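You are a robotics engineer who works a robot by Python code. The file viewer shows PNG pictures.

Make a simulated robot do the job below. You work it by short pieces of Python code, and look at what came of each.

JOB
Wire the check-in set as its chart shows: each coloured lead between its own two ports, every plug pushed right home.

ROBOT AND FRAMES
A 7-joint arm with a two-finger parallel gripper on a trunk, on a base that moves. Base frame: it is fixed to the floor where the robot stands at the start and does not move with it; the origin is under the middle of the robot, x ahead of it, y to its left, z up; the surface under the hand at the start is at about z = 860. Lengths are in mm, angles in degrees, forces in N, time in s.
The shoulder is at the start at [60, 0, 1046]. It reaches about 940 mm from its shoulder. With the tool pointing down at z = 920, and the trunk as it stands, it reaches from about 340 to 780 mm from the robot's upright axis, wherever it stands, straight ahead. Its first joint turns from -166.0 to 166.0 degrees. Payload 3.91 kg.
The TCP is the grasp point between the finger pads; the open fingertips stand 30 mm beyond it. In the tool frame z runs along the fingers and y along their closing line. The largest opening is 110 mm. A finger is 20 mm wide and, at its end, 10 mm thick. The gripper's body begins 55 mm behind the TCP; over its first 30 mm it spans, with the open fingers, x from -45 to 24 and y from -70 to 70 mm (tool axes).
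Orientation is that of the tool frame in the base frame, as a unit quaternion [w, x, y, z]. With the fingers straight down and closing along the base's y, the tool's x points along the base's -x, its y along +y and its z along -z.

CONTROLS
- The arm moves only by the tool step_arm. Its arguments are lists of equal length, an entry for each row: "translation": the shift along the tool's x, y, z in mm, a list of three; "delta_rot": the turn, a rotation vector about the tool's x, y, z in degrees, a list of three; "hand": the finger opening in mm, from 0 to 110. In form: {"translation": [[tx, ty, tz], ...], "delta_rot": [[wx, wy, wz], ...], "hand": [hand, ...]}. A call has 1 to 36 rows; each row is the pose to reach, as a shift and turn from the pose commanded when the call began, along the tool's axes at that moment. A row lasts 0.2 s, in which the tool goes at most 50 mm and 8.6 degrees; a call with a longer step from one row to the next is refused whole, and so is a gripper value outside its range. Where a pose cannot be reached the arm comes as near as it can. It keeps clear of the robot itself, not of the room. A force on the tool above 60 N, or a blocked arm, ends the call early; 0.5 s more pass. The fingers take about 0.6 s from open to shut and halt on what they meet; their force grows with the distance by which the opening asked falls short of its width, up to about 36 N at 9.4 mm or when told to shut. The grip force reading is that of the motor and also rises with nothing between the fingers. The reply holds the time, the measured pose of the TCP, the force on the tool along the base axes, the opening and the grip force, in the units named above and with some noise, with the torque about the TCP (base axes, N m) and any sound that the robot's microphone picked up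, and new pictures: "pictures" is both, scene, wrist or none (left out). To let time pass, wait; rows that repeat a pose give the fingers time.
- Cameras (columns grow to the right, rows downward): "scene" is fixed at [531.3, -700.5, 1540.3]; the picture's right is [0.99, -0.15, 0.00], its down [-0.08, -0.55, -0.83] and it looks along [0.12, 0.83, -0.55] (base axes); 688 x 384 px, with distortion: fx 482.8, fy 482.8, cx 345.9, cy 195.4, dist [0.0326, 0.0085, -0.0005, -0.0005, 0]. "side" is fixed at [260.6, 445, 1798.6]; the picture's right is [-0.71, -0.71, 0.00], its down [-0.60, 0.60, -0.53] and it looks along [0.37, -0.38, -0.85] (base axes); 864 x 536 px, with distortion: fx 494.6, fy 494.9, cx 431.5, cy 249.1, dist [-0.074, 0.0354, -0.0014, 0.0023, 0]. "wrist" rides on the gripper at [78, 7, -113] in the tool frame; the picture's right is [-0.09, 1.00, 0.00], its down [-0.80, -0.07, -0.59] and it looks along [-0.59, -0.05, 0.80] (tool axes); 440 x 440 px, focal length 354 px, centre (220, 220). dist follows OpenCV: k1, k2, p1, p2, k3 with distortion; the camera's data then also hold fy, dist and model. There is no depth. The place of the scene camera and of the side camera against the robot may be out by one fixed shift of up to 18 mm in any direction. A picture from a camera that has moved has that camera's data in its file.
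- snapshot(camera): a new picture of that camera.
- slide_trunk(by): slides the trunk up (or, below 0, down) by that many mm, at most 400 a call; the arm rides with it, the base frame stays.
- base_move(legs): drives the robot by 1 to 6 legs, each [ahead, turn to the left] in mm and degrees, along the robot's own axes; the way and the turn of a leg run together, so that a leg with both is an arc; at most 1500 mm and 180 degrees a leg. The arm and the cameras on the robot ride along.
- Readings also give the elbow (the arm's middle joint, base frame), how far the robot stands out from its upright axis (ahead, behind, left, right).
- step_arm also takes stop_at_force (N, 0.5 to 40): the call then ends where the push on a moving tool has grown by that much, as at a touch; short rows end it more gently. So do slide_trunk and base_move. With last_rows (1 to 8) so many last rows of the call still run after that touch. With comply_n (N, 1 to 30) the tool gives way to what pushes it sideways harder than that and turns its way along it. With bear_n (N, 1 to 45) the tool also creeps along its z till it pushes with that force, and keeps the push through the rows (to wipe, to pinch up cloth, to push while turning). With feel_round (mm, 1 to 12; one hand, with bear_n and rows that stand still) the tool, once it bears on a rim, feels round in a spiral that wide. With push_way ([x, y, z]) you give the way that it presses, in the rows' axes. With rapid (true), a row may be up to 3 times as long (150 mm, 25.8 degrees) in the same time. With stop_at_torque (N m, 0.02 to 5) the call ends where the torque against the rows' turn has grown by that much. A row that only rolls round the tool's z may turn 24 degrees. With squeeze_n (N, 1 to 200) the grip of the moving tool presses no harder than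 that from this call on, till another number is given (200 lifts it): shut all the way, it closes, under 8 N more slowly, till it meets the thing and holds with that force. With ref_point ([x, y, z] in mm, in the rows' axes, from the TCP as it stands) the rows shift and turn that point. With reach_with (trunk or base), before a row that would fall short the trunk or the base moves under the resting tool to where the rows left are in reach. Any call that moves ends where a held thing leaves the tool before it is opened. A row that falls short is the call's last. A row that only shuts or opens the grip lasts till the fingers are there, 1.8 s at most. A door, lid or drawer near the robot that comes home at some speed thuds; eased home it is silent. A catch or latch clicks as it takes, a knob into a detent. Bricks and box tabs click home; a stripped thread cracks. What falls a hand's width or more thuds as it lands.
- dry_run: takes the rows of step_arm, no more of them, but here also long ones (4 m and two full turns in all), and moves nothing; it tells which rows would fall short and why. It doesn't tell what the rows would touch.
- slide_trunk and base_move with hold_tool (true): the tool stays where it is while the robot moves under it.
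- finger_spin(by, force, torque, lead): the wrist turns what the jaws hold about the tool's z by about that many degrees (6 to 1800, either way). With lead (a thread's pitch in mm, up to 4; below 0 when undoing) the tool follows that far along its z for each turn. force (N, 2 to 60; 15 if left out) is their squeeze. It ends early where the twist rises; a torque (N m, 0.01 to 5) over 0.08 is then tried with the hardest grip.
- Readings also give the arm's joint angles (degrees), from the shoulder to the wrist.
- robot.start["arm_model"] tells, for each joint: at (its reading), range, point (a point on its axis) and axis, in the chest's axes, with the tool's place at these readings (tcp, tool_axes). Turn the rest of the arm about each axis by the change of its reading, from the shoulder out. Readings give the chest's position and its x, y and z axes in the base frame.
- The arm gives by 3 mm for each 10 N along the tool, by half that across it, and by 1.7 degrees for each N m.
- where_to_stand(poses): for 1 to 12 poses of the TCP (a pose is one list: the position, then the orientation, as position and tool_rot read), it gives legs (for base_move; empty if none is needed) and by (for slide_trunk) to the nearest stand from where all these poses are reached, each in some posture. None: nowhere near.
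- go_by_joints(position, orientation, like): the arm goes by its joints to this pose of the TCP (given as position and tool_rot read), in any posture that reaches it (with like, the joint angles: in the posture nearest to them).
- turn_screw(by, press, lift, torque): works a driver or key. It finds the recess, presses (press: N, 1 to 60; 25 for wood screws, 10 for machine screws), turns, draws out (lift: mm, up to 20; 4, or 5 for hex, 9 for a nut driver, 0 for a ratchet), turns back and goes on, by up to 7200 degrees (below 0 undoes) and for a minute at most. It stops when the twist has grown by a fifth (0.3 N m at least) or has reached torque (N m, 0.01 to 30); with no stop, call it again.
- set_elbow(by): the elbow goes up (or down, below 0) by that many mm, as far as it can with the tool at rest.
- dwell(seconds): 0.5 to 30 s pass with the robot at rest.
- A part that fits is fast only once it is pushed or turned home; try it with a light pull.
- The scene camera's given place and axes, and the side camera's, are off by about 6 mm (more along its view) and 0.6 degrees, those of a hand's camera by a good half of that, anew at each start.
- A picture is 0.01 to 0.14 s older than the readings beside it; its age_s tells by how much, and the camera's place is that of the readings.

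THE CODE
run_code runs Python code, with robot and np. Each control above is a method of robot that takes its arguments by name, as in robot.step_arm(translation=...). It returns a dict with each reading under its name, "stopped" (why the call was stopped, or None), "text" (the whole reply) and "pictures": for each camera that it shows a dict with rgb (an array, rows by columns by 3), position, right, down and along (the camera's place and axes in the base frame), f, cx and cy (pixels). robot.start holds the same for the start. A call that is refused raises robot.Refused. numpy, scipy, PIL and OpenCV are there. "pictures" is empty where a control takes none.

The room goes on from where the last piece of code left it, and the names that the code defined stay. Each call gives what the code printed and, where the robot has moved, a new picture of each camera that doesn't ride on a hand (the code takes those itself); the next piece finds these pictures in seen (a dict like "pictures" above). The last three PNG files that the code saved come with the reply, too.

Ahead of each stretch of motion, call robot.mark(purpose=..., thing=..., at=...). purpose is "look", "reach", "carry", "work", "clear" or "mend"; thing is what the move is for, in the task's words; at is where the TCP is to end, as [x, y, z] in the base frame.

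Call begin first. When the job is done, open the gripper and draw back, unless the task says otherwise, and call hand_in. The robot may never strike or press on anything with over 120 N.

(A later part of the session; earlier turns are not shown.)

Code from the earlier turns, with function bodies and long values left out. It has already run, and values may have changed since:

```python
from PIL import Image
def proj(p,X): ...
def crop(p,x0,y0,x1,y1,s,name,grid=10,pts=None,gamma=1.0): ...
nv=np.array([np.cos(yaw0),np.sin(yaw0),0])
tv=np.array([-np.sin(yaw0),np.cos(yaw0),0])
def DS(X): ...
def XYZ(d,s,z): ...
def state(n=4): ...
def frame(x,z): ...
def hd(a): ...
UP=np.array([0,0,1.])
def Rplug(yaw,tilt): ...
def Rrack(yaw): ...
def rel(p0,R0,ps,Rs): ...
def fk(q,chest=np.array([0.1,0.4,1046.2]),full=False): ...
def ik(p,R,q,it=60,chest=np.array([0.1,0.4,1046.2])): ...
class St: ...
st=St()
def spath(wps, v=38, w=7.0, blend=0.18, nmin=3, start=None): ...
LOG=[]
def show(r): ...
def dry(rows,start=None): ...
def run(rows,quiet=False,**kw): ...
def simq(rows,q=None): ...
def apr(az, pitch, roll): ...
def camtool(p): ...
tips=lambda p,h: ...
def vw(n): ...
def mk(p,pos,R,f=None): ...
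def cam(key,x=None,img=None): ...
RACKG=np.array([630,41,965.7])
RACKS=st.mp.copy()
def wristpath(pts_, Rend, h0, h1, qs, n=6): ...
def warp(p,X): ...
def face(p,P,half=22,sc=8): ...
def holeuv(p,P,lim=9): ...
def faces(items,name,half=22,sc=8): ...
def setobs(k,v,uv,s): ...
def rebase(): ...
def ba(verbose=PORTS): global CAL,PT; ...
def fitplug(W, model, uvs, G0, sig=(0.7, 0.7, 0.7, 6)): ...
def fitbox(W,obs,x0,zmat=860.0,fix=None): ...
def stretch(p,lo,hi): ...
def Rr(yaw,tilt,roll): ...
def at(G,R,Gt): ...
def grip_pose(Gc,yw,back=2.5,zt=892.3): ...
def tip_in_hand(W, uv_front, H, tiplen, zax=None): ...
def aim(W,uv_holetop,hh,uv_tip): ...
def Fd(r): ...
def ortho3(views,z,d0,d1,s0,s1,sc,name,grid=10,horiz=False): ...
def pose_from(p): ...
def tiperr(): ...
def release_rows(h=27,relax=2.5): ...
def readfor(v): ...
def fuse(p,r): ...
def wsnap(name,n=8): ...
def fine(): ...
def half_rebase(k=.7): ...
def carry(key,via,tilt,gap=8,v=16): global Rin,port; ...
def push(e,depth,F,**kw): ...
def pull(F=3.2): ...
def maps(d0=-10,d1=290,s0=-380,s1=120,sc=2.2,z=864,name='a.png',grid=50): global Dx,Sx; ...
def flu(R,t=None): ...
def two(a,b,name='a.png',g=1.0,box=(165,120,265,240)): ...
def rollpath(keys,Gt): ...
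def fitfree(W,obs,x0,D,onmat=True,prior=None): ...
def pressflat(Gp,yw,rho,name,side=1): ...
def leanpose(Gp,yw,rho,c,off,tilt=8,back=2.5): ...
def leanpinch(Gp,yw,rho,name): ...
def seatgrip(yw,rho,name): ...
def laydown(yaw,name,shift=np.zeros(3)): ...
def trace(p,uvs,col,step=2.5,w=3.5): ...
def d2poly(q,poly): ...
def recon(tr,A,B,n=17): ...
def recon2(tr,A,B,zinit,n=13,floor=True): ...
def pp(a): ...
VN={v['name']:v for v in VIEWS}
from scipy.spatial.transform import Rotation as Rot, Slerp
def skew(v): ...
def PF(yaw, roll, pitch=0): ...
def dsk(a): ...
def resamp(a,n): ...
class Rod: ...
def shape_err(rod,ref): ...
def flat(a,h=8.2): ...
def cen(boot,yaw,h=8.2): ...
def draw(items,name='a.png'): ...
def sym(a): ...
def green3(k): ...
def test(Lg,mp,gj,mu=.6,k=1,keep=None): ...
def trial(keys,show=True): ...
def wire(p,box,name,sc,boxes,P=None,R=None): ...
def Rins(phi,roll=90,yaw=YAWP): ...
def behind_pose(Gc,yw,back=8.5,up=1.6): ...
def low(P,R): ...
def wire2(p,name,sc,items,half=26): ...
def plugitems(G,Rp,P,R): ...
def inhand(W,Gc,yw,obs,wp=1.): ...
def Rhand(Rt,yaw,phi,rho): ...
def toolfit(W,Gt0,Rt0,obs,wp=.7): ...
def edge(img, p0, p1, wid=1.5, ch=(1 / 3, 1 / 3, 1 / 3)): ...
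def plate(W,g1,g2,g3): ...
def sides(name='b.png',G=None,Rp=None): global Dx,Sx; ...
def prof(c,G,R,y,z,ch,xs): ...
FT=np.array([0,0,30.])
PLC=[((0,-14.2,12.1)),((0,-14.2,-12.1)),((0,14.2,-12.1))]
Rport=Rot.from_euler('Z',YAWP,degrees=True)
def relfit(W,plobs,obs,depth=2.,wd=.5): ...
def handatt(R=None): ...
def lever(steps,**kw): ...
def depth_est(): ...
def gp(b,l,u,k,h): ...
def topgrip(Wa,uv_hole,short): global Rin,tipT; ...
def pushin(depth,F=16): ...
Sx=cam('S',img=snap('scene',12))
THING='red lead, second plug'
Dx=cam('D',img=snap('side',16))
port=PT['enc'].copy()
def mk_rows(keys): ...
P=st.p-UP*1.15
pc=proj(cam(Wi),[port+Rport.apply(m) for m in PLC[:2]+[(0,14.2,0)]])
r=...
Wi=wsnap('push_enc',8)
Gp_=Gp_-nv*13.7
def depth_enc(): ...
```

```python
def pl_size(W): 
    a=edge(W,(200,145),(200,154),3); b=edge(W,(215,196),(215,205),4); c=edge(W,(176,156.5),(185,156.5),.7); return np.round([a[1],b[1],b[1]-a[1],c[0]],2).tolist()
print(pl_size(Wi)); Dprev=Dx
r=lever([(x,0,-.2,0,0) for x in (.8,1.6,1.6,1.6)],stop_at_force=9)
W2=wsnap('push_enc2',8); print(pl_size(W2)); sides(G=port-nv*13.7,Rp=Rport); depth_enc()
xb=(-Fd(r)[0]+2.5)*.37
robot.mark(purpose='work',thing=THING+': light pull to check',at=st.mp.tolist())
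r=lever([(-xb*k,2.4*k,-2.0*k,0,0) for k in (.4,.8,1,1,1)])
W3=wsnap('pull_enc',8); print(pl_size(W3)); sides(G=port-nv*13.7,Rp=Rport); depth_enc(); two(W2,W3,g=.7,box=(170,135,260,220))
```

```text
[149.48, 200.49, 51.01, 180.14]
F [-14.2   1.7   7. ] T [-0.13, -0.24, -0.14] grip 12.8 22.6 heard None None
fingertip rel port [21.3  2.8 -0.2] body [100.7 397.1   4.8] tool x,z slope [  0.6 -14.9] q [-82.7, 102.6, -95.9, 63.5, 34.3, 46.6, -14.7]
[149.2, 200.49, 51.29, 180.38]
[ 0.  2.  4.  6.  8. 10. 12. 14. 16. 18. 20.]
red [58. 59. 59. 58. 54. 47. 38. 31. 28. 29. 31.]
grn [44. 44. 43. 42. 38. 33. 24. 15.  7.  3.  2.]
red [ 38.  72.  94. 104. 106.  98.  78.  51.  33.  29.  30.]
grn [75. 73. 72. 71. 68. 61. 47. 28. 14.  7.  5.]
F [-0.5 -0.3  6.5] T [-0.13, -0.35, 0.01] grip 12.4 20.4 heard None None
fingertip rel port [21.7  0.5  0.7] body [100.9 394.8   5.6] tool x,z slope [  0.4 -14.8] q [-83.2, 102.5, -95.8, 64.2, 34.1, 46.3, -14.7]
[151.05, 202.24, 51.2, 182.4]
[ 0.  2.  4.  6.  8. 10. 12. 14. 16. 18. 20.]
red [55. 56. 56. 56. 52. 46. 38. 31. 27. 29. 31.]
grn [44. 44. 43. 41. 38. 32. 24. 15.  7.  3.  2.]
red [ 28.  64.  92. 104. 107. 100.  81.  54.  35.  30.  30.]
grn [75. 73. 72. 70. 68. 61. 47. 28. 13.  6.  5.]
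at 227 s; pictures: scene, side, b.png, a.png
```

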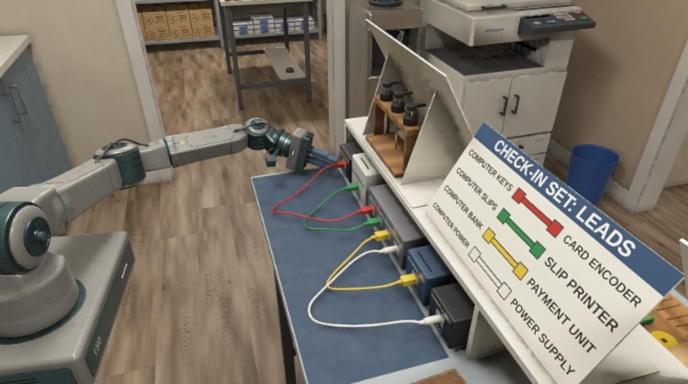

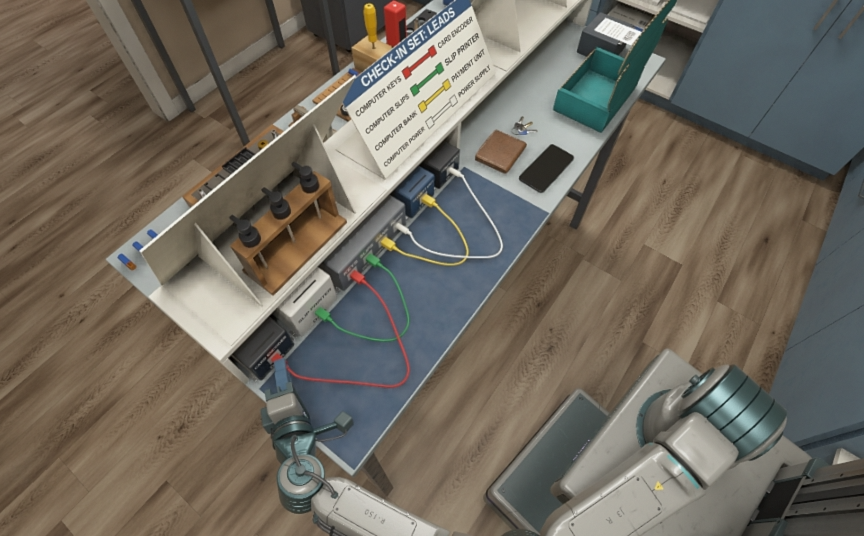

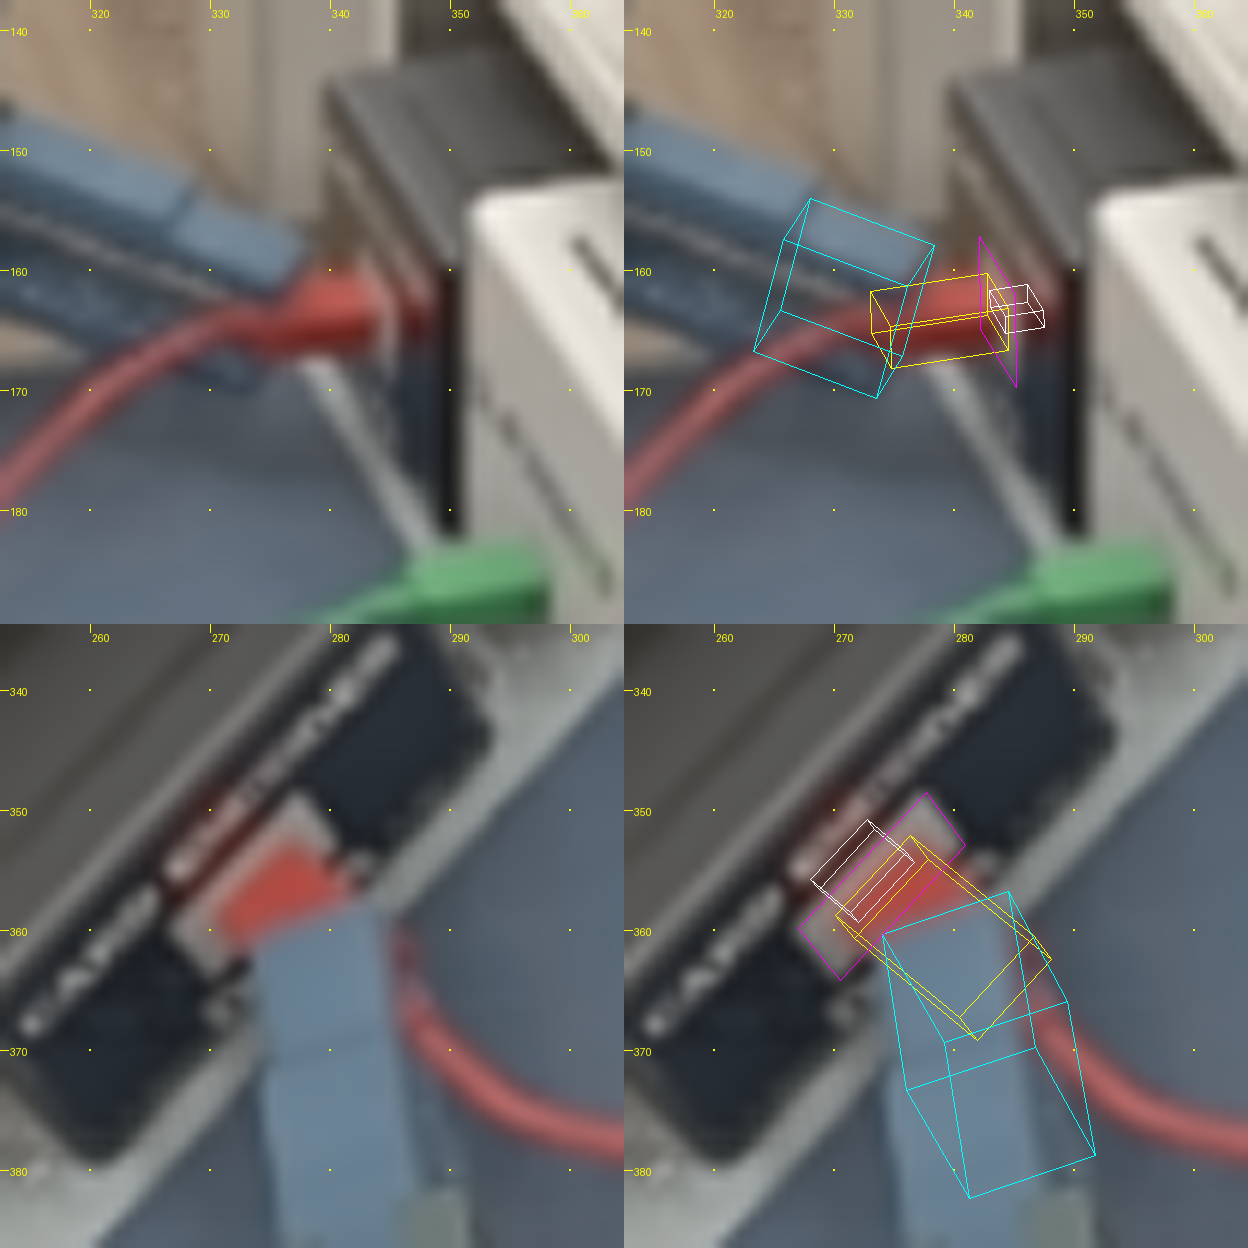

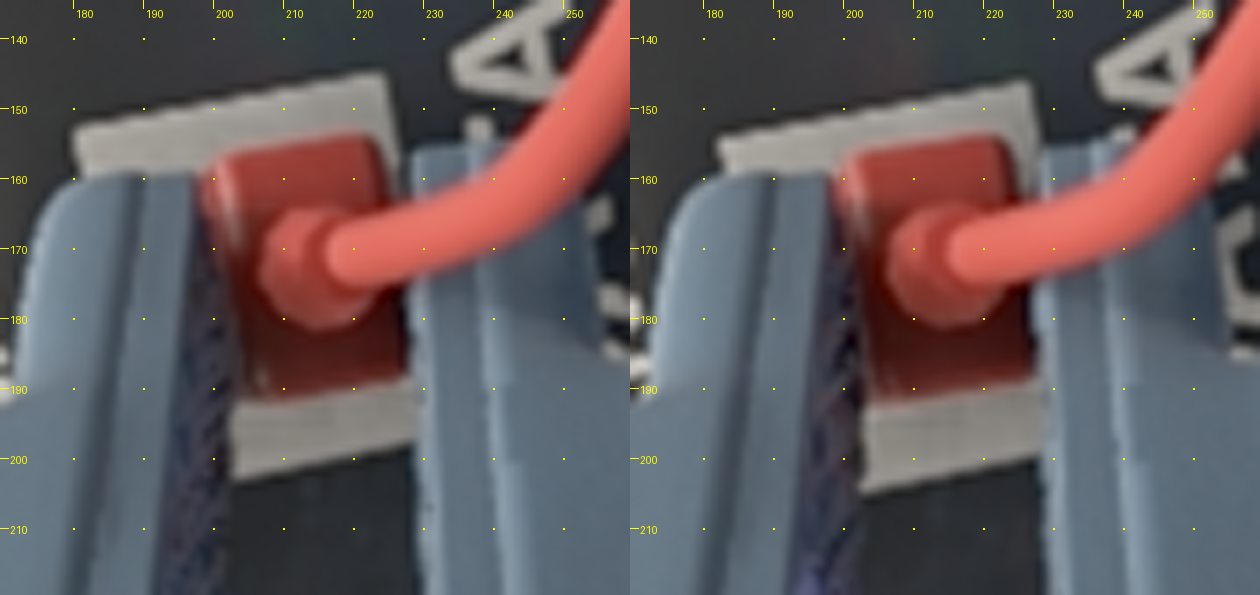

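```python
r=lever([(-1.7*k,.9*k,-.2*k,0,0) for k in (.6,1,1,1)])
W3=wsnap('pull_enc',8); print(pl_size(W3)); sides(G=port-nv*13.7,Rp=Rport); depth_enc()
print(DS(RACKS),DS(RACKG))
for n in ['rackpre','rackgrip','racklift','rackshelf']: print(n,DS(VN[n]['tp']))
Image.fromarray(np.concatenate([VN[n]['rgb'].astype(np.uint8) for n in ['rackpre','rackgrip','racklift','rackshelf']],1)).save('a.png')
for r_ in LOG[:12]: print(r_['time'],DS(r_['position']),r_['ft_force'],r_['torque'],r_['grip_width'],r_['grip_force'],bool(r_['stopped']),r_['joint angles'])
```

```text
F [ 3.9 -1.6  7.9] T [-0.15, -0.41, 0.04] grip 12.4 20.7 heard None None
fingertip rel port [22.5  0.4 -0.3] body [101.8 394.5   4.2] tool x,z slope [  0.5 -14.5] q [-83.3, 102.6, -95.9, 64.4, 34.1, 46.1, -14.6]
[151.13, 202.31, 51.17, 182.68]
[ 0.  2.  4.  6.  8. 10. 12. 14. 16. 18. 20.]
red [55. 56. 57. 56. 53. 46. 38. 30. 27. 28. 30.]
grn [44. 44. 43. 41. 38. 32. 24. 14.  7.  3.  1.]
red [ 30.  66.  92. 105. 107. 100.  81.  54.  34.  30.  30.]
grn [74. 73. 72. 71. 68. 61. 47. 28. 14.  7.  5.]
[ -54.6  118.1 1104.6] [120.7 -47.1 965.7]
rackpre [184.7 -39.7 966.3]
rackgrip [120.  -47.5 965.7]
racklift [118.9 -47.8 979.2]
rackshelf [ -54.9  118.1 1104.1]
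4.7 [184.9 -40.  967. ] [0.1, -0.7, -0.5] [-0.02, 0.0, -0.03] 44.9 0.0 False [-14.9, 39.6, -8.9, 141.6, 6.4, -90.4, -84.3]
7.3 [119.8 -47.8 965.6] [1.1, 1.4, 2.3] [0.01, -0.01, 0.0] 12.0 35.7 False [-14.2, 41.8, -9.7, 130.3, 5.4, -81.3, -84.3]
8.5 [119.1 -47.4 979. ] [-0.2, -0.3, -3.0] [-0.08, 0.02, -0.01] 12.1 36.1 False [-14.4, 39.5, -10.0, 130.8, 5.2, -79.3, -84.8]
12.6 [ -53.3  119.  1108. ] [0.0, 0.0, -2.3] [-0.11, 0.04, -0.06] 12.1 35.8 False [-25.3, 39.4, -5.7, 93.0, 19.2, -43.1, -100.7]
14.3 [ -54.6  118.1 1104.6] [-0.1, -1.2, -1.2] [-0.01, -0.01, -0.02] 12.1 36.2 True [-25.3, 39.9, -5.6, 92.9, 19.0, -43.5, -100.3]
19.0 [  71.8 -185.4  928.7] [0.6, 1.2, 1.3] [0.01, 0.04, -0.01] 34.2 0.0 False [20.5, 55.4, 14.3, 60.3, 7.4, 72.0, -112.2]
22.7 [  68.5 -171.2  891.3] [0.1, -1.1, 0.9] [-0.01, -0.02, 0.0] 30.8 0.0 True [19.5, 58.5, 14.7, 60.7, 6.4, 69.4, -114.1]
24.1 [  68.  -171.3  892.4] [-0.1, -0.1, -0.1] [-0.01, 0.0, -0.02] 12.7 32.8 False [19.4, 58.5, 14.7, 60.5, 6.4, 69.5, -114.1]
27.8 [  62.  -147.8  918.9] [-0.1, -0.5, -0.3] [-0.01, 0.0, -0.02] 12.8 32.3 False [-1.4, 42.9, -11.1, 86.0, 21.0, 35.5, -29.3]
29.8 [  73.8 -160.2  893.2] [-0.5, 0.1, 0.0] [0.01, -0.01, 0.0] 29.8 0.1 False [12.5, 45.5, 3.0, 85.2, 20.8, 38.0, -63.8]
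31.8 [  59.4 -186.9  906.6] [-0.5, 0.4, 0.2] [0.01, 0.04, 0.03] 29.9 0.2 False [13.9, 47.4, 2.4, 78.8, 19.9, 42.9, -63.8]
34.2 [  59.8 -177.7  901.5] [-0.7, 0.0, 0.5] [0.01, 0.02, 0.03] 12.9 36.6 False [4.0, 50.4, -7.9, 72.3, 13.6, 52.2, -45.2]
at 228 s; pictures: scene, side, b.png, a.png
```

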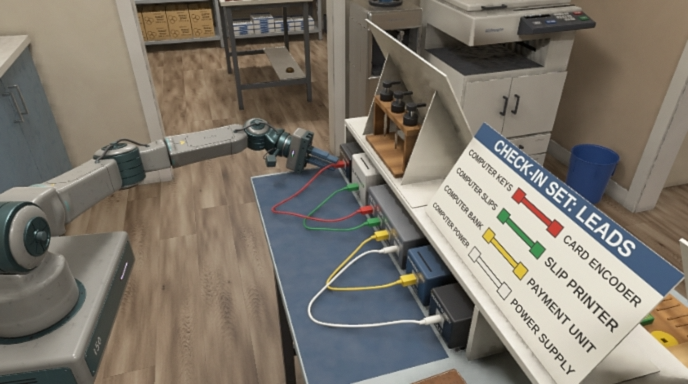

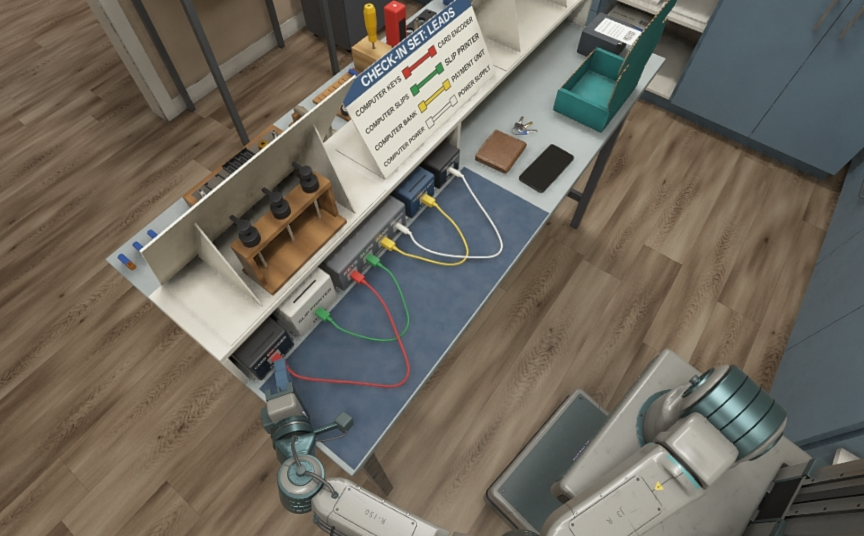

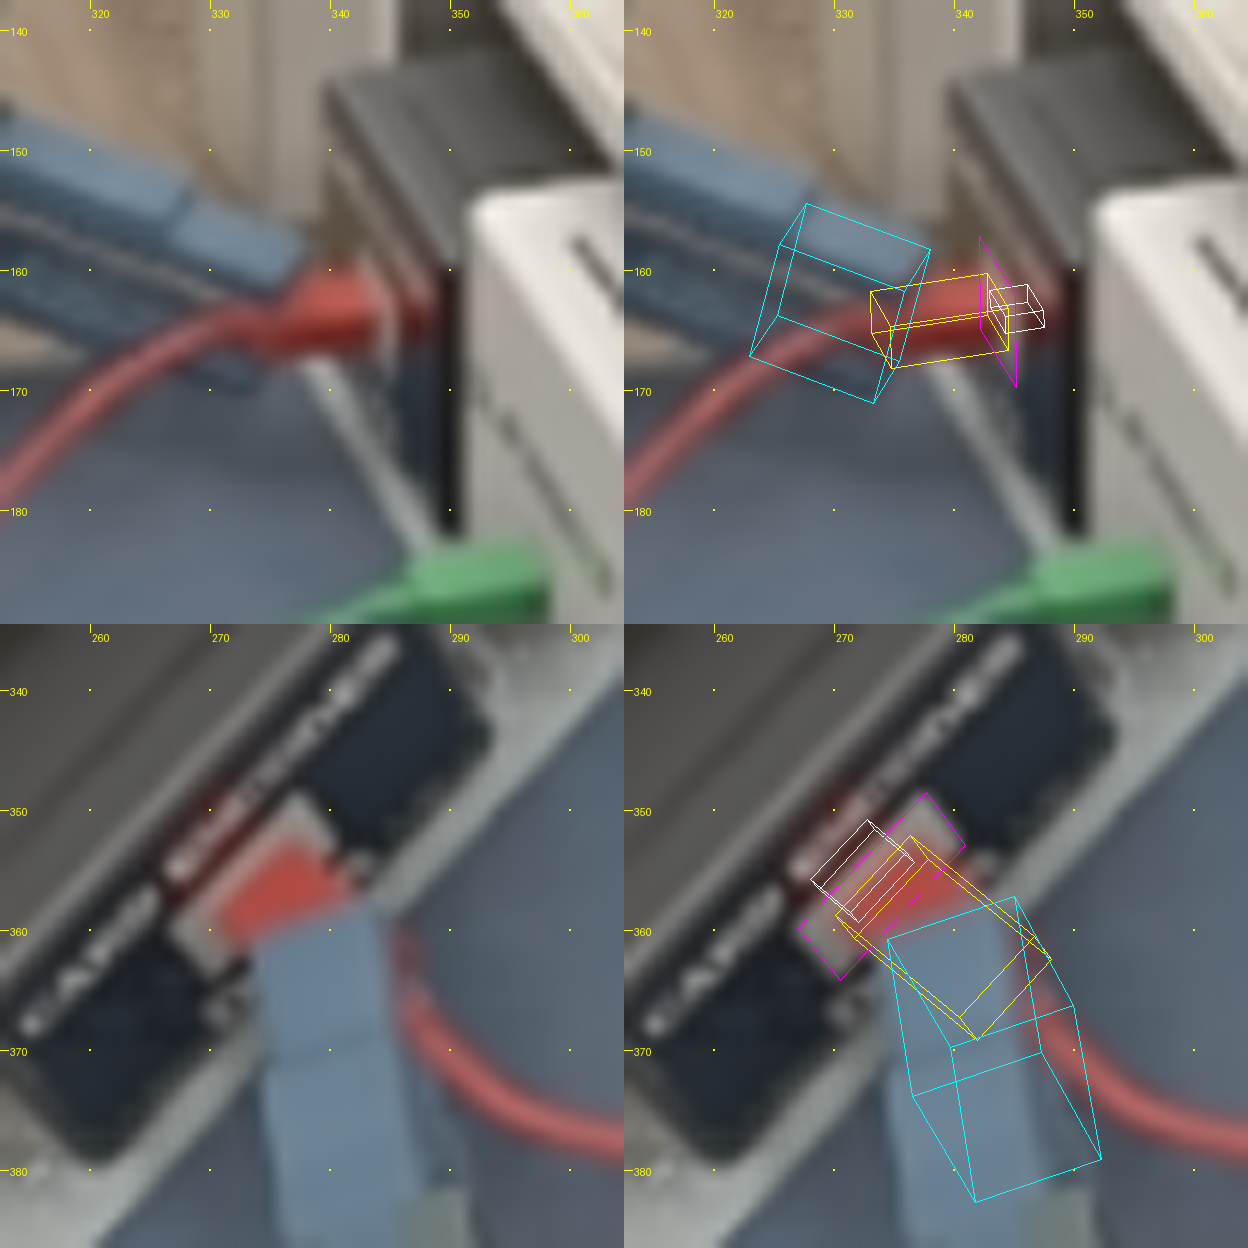

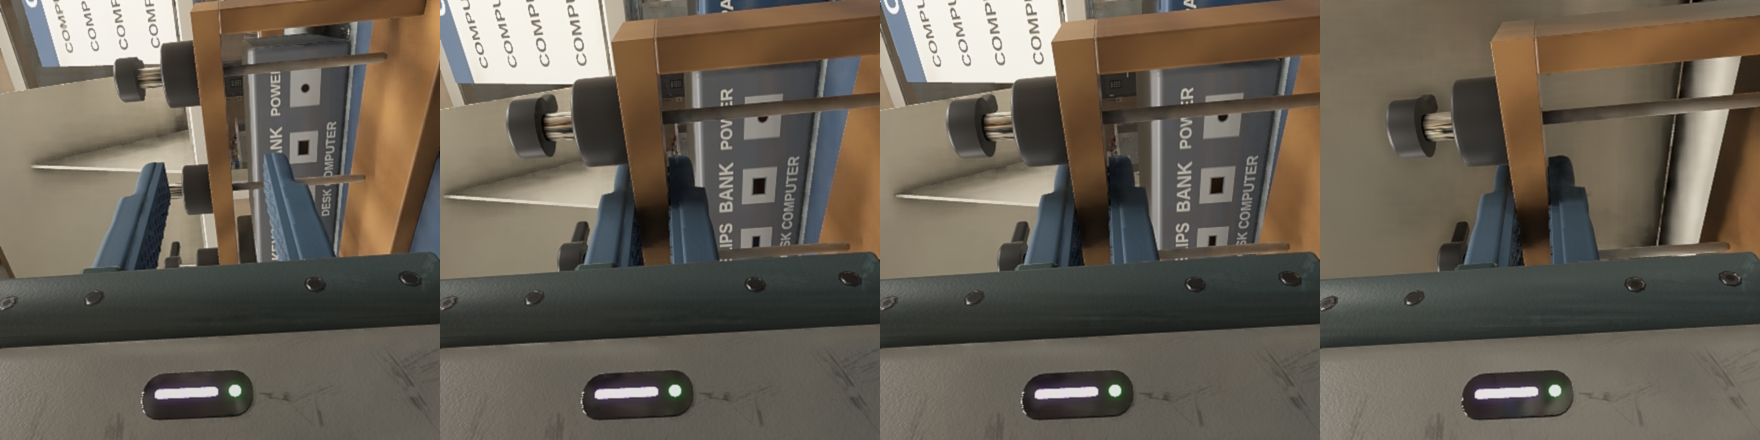

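```python
g0=st.p+st.R.apply(FT); R0_=st.R; print(DS(g0)-DS(port))
def gq(b,l,u,h): return (at(g0-nv*b+tv*l+UP*u,R0_,FT),R0_,h)
rows=[gq(-1.4,-.7,.5,0),gq(-1.4,-.7,1.5,26),gq(-1,0,4,28),gq(2,4,5,28),gq(7,11,6,28),gq(13,20,8,28)]
Rk=Rrack(8); Papp=XYZ(25,118.1,1104.5); sl=Slerp([0,1],Rot.concatenate([R0_,Rk]))
tail=spath([gq(24,30,40,30),(XYZ(85,270,1030),sl(.5),34),(XYZ(62,140,1100),sl(.95),34),(Papp,Rk,34)],v=26,w=7,start=rows[-1])
print(len(rows+tail),dry(rows+tail)); print(simq(rows+tail)[::3].round())
robot.mark(purpose='clear',thing=THING,at=rows[-1][0].tolist())
r=run(rows[:3],squeeze_n=200); print(r.get('heard'))
W4=wsnap('rel_enc',6)
robot.mark(purpose='reach',thing='the rack of pumps, to put it back in its place',at=np.array(RACKS).tolist())
r=run(rows[3:]+tail)
Wk=wsnap('rackpre2',6); crop(Wk,0,0,440,300,2.5,'b.png',grid=20,pts=proj(cam(Wk),[np.array(RACKS)-hd(8)*10]))
maps(-10,290,-300,400,2.2,864,'a.png')
```

```text
[22.4 -0.1  0.5]
22 every row is in reach
[[ -81.   88.  -70.   65.   -8.   42.    8.    0.]
 [ -61.   68.  -16.   64.  -74.   63.   37.    0.]
 [ -56.   66.   -2.   64.  -84.   72.   37.    0.]
 [ -54.   56.   -1.   78.  -92.   69.   42.    0.]
 [ -49.   43.   -1.   97. -110.   63.   54.    0.]
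 [ -41.   35.   -1.  108. -129.   59.   64.    0.]
 [ -30.   29.   -1.  115. -151.   56.   74.    0.]
 [ -24.   31.   -0.  110. -160.   52.   78.    0.]]
t 229.7 pos [637.9 433.5 905.6] DS [ 58.3 340.5 905.6] F [0.1, 0.6, 0.3] T [0.03, -0.03, 0.02] grip 26.5 0.0 stop None q [-83.2, 101.7, -95.2, 64.4, 34.2, 46.2, -15.6]
   + joints allow a turn about the tool's z of : [200.0, -200.0]
   dev [-1.3  2.4 -2.1] [0.1 1.1 0. ]
None
t 233.9 pos [ 704.3  219.2 1099.6] DS [  22.3  119.  1099.6] F [0.2, 0.2, -0.1] T [0.0, 0.0, -0.02] grip 34.4 0.0 stop None q [-71.2, 55.7, -69.5, 109.4, 5.3, -40.9, -42.7]
   + joints allow a turn about the tool's z of : [360.0, -170.0]
   dev [ 2.5  1.3 -4.9] [0.2 1.  0.1]
at 234 s; pictures: scene, side, b.png, a.png
```

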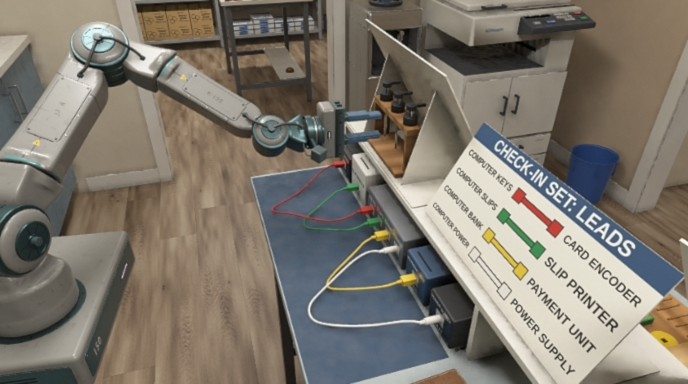

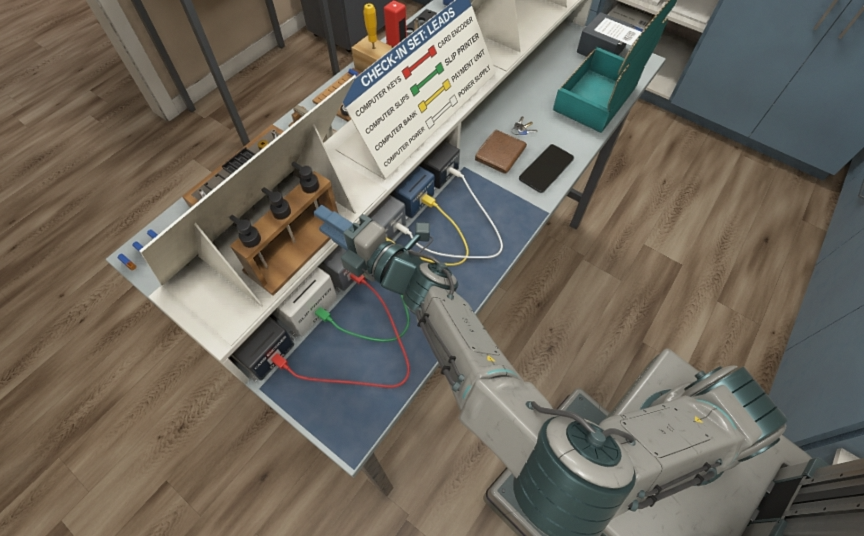

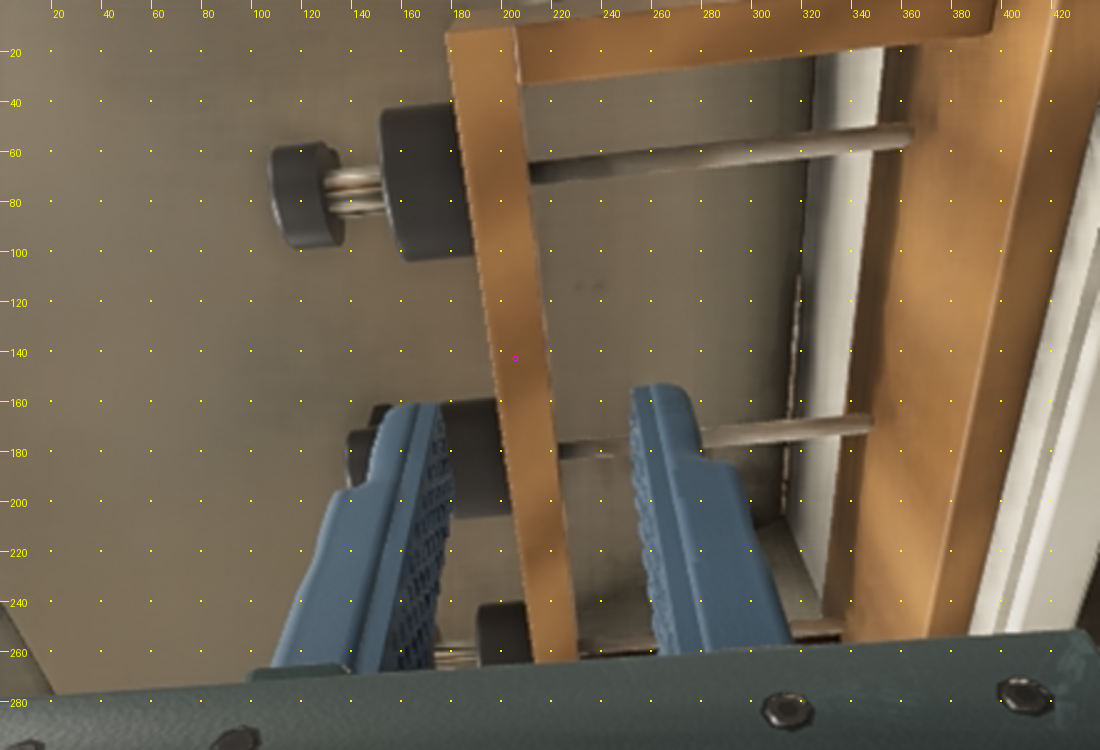

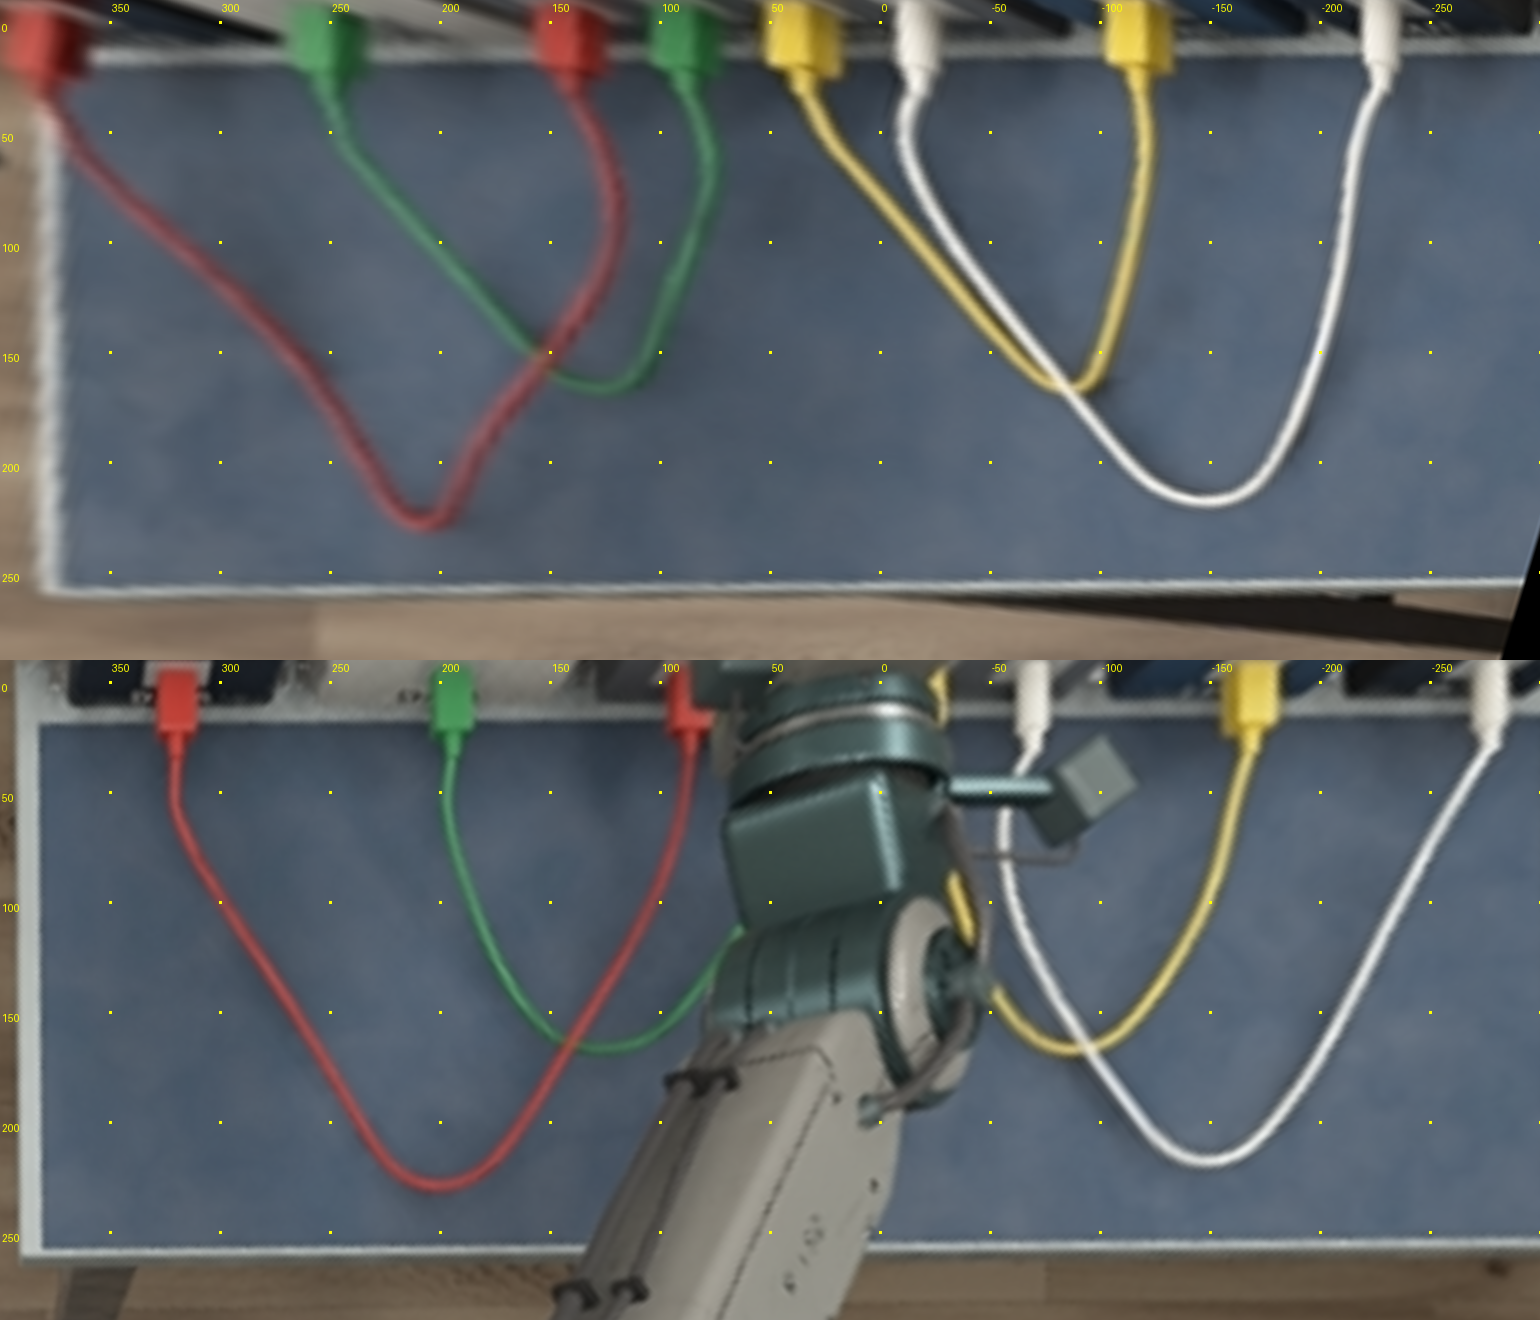

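```python
st.p,st.R=st.mp.copy(),st.mR
Pk=XYZ(-54.6,118.1,1104.0)
r=run(spath([(XYZ(0,118.1,1104.0),Rk,32),(Pk,Rk,30)],v=16))
Wk=wsnap('rackgrip2',5); print(DS(st.mp))
if abs(st.mp[2]-1104)<2.5:
    P=st.p+UP*(1104-st.mp[2])*.6
    r=run([(P,Rk,0),(P,Rk,0)],squeeze_n=200)
    Wk=wsnap('rackgrip3',5)
Image.fromarray(np.concatenate([VN['rackshelf']['rgb'].astype(np.uint8),Wk['rgb'].astype(np.uint8)],1)).save('a.png')
def rack_tcp(d,s,yaw,z): return XYZ(d,s,z)-hd(yaw)*46+hd(yaw+90)*64.5   # from its right back corner
def rack_corners(P,yaw): return np.array([DS(P+hd(yaw)*a+hd(yaw+90)*b)[:2] for a,b in [(46,-64.5),(46,135),(-30,135),(-30,-64.5)]])
C0=rack_corners(XYZ(120,-47.5,965.7),1.5); print(C0)
ZS=967.2
KP=[(rack_tcp(153,-53,16,ZS),16),(rack_tcp(124,-97,22,ZS),22),(rack_tcp(118,-106,12,ZS),12),(XYZ(120+35,-47.5+6,ZS),2)]
for P_,y in KP: print(DS(P_),rack_corners(P_,y).ravel())
print(np.linalg.norm(rack_corners(*KP[-1])-C0,axis=1))
P0_=st.p.copy()
rowsA=spath([(P0_+UP*13-hd(8)*2,Rk,0),(XYZ(-25,118,1121),Rk,0),(XYZ(62,116,1122),Rk,0),(XYZ(150,60,1085),Rrack(13),0),(KP[0][0]+UP*42,Rrack(16),0),(KP[0][0]+UP*9,Rrack(16),0)],v=20,w=5)
rowsB=spath([(P_,Rrack(y),0) for P_,y in KP[1:]],v=7,w=2.5,start=(KP[0][0],Rrack(16),0))
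print(len(rowsA),len(rowsB),dry(rowsA+rowsB)); print(simq(rowsA+rowsB)[::4].round()); print(np.array([DS(p) for p,R,h in rowsA]).T)
```

```text
t 235.6 pos [ 782.1  227.1 1103.9] DS [ -55.8  116.  1103.9] F [0.8, 0.0, 0.6] T [-0.02, 0.02, 0.0] grip 31.3 0.1 stop None q [-60.8, 60.4, -65.9, 92.8, 5.1, -34.5, -41.3]
   + joints allow a turn about the tool's z of : [360.0, -230.0]
   dev [ 1.5 -1.9 -0.1] [0.1 0.2 0. ]
[ -56.   116.9 1103.5]
t 236.4 pos [ 782.   228.3 1102.6] DS [ -55.9  117.2 1102.6] F [-0.8, 1.3, 1.2] T [-0.03, 0.04, -0.05] grip 11.9 35.6 stop None q [-60.9, 60.8, -66.1, 92.8, 5.7, -34.8, -41.6]
   + joints allow a turn about the tool's z of : [360.0, -230.0]
   dev [ 1.4 -0.7 -1.7] [ 0.1 -0.1 -0. ]
[[  81.6 -116.8]
 [  59.    81.4]
 [ 134.5   90. ]
 [ 157.1 -108.2]]
[207.5   4.5 967.2] [153.  -53.  180.8 144.6 256.  134.  228.3 -63.6]
[184.2 -45.5 967.2] [ 124.   -97.   172.3   96.6  246.    78.2  197.7 -115.4]
[168.4 -44.9 967.2] [ 118.  -106.   131.9   93.   207.7   87.7  193.8 -111.3]
[155.  -41.5 967.2] [ 116.  -110.5   95.1   88.   170.7   95.9  191.6 -102.5]
[35.  36.7 36.7 34.9]
22 18 every row is in reach
[[ -49.   46.  -41.   93.   14.  -37.  -72.    0.]
 [ -24.   31.   -2.  107.   20.  -49. -102.    0.]
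 [ -23.   24.   -0.  121.   17.  -56. -100.    0.]
 [ -18.   20.   -0.  135.    5.  -65.  -92.    0.]
 [ -11.   25.   -1.  143.   -5.  -78.  -89.    0.]
 [  -5.   35.   -0.  146.  -11.  -91.  -90.    0.]
 [  -2.   39.   -1.  144.  -16.  -93.  -90.    0.]
 [   4.   39.   -1.  141.  -25.  -90.  -89.    0.]
 [   5.   39.    0.  139.  -21.  -88.  -90.    0.]
 [  -2.   39.    1.  138.   -4.  -87.  -90.    0.]]
[[ -53.6  -46.6  -27.8   -8.7   10.4   29.5   48.5   66.4   81.7   96.8  112.   127.2  142.4  155.   164.9  174.9  184.9  194.9  204.7  207.5  207.5  207.5]
 [ 118.1  118.1  118.   117.6  117.2  116.7  116.3  113.1  103.5   93.8   84.2   74.5   64.8   55.2   45.6   36.    26.3   16.7    7.2    4.5    4.5    4.5]
 [1110.6 1118.  1120.6 1121.2 1121.4 1121.6 1121.8 1120.1 1113.7 1107.4 1101.  1094.6 1088.2 1078.4 1065.3 1052.2 1039.  1025.9 1012.7  995.3  982.6  976.2]]
at 236 s; pictures: scene, side, a.png
```

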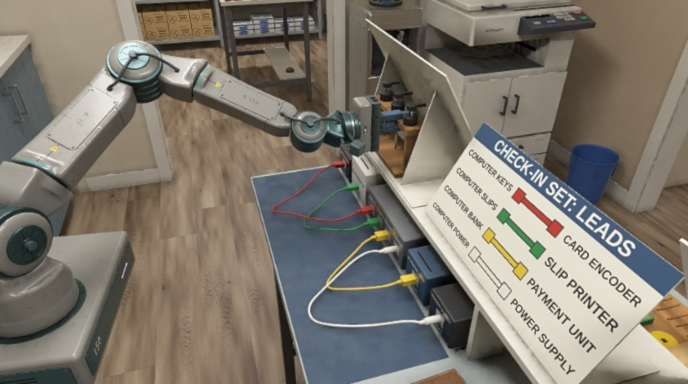

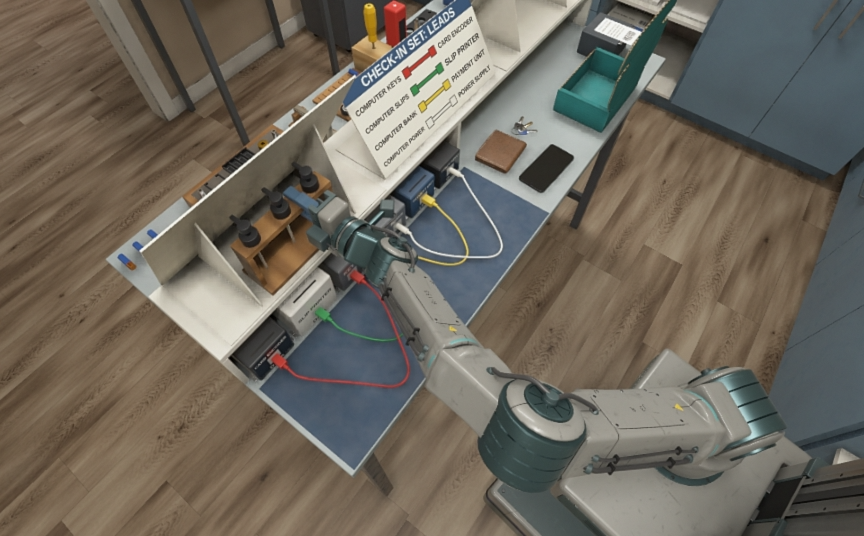

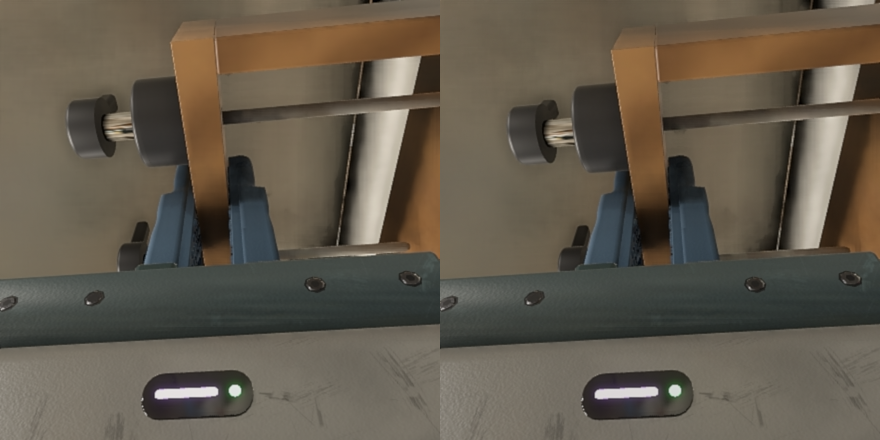

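```python
robot.mark(purpose='carry',thing='the rack of pumps, back to its place on the mat',at=KP[-1][0].tolist())
r=run(rowsA); print(r.get('heard')); fine(); print(rack_corners(st.mp,16))
maps(20,290,-250,260,2.6,866,'a.png'); Wk=wsnap('racklow',5); crop(Sx,230,150,460,340,6,'b.png',grid=0)
```

```text
t 241.3 pos [536.6  79.7 974. ] DS [207.8   4.2 974. ] F [0.0, -0.2, -3.1] T [-0.08, -0.04, -0.03] grip 12.0 36.1 stop None q [-58.8, 62.5, -58.4, 145.5, 3.9, -96.3, -40.4]
   + joints allow a turn about the tool's z of : [360.0, -120.0]
   dev [-0.3 -0.3 -2.2] [ 0.1 -0.   0.1]
None
[[152.4 -53.8]
 [180.1 143.8]
 [255.4 133.2]
 [227.6 -64.4]]
at 241 s; pictures: scene, side, a.png, b.png
```

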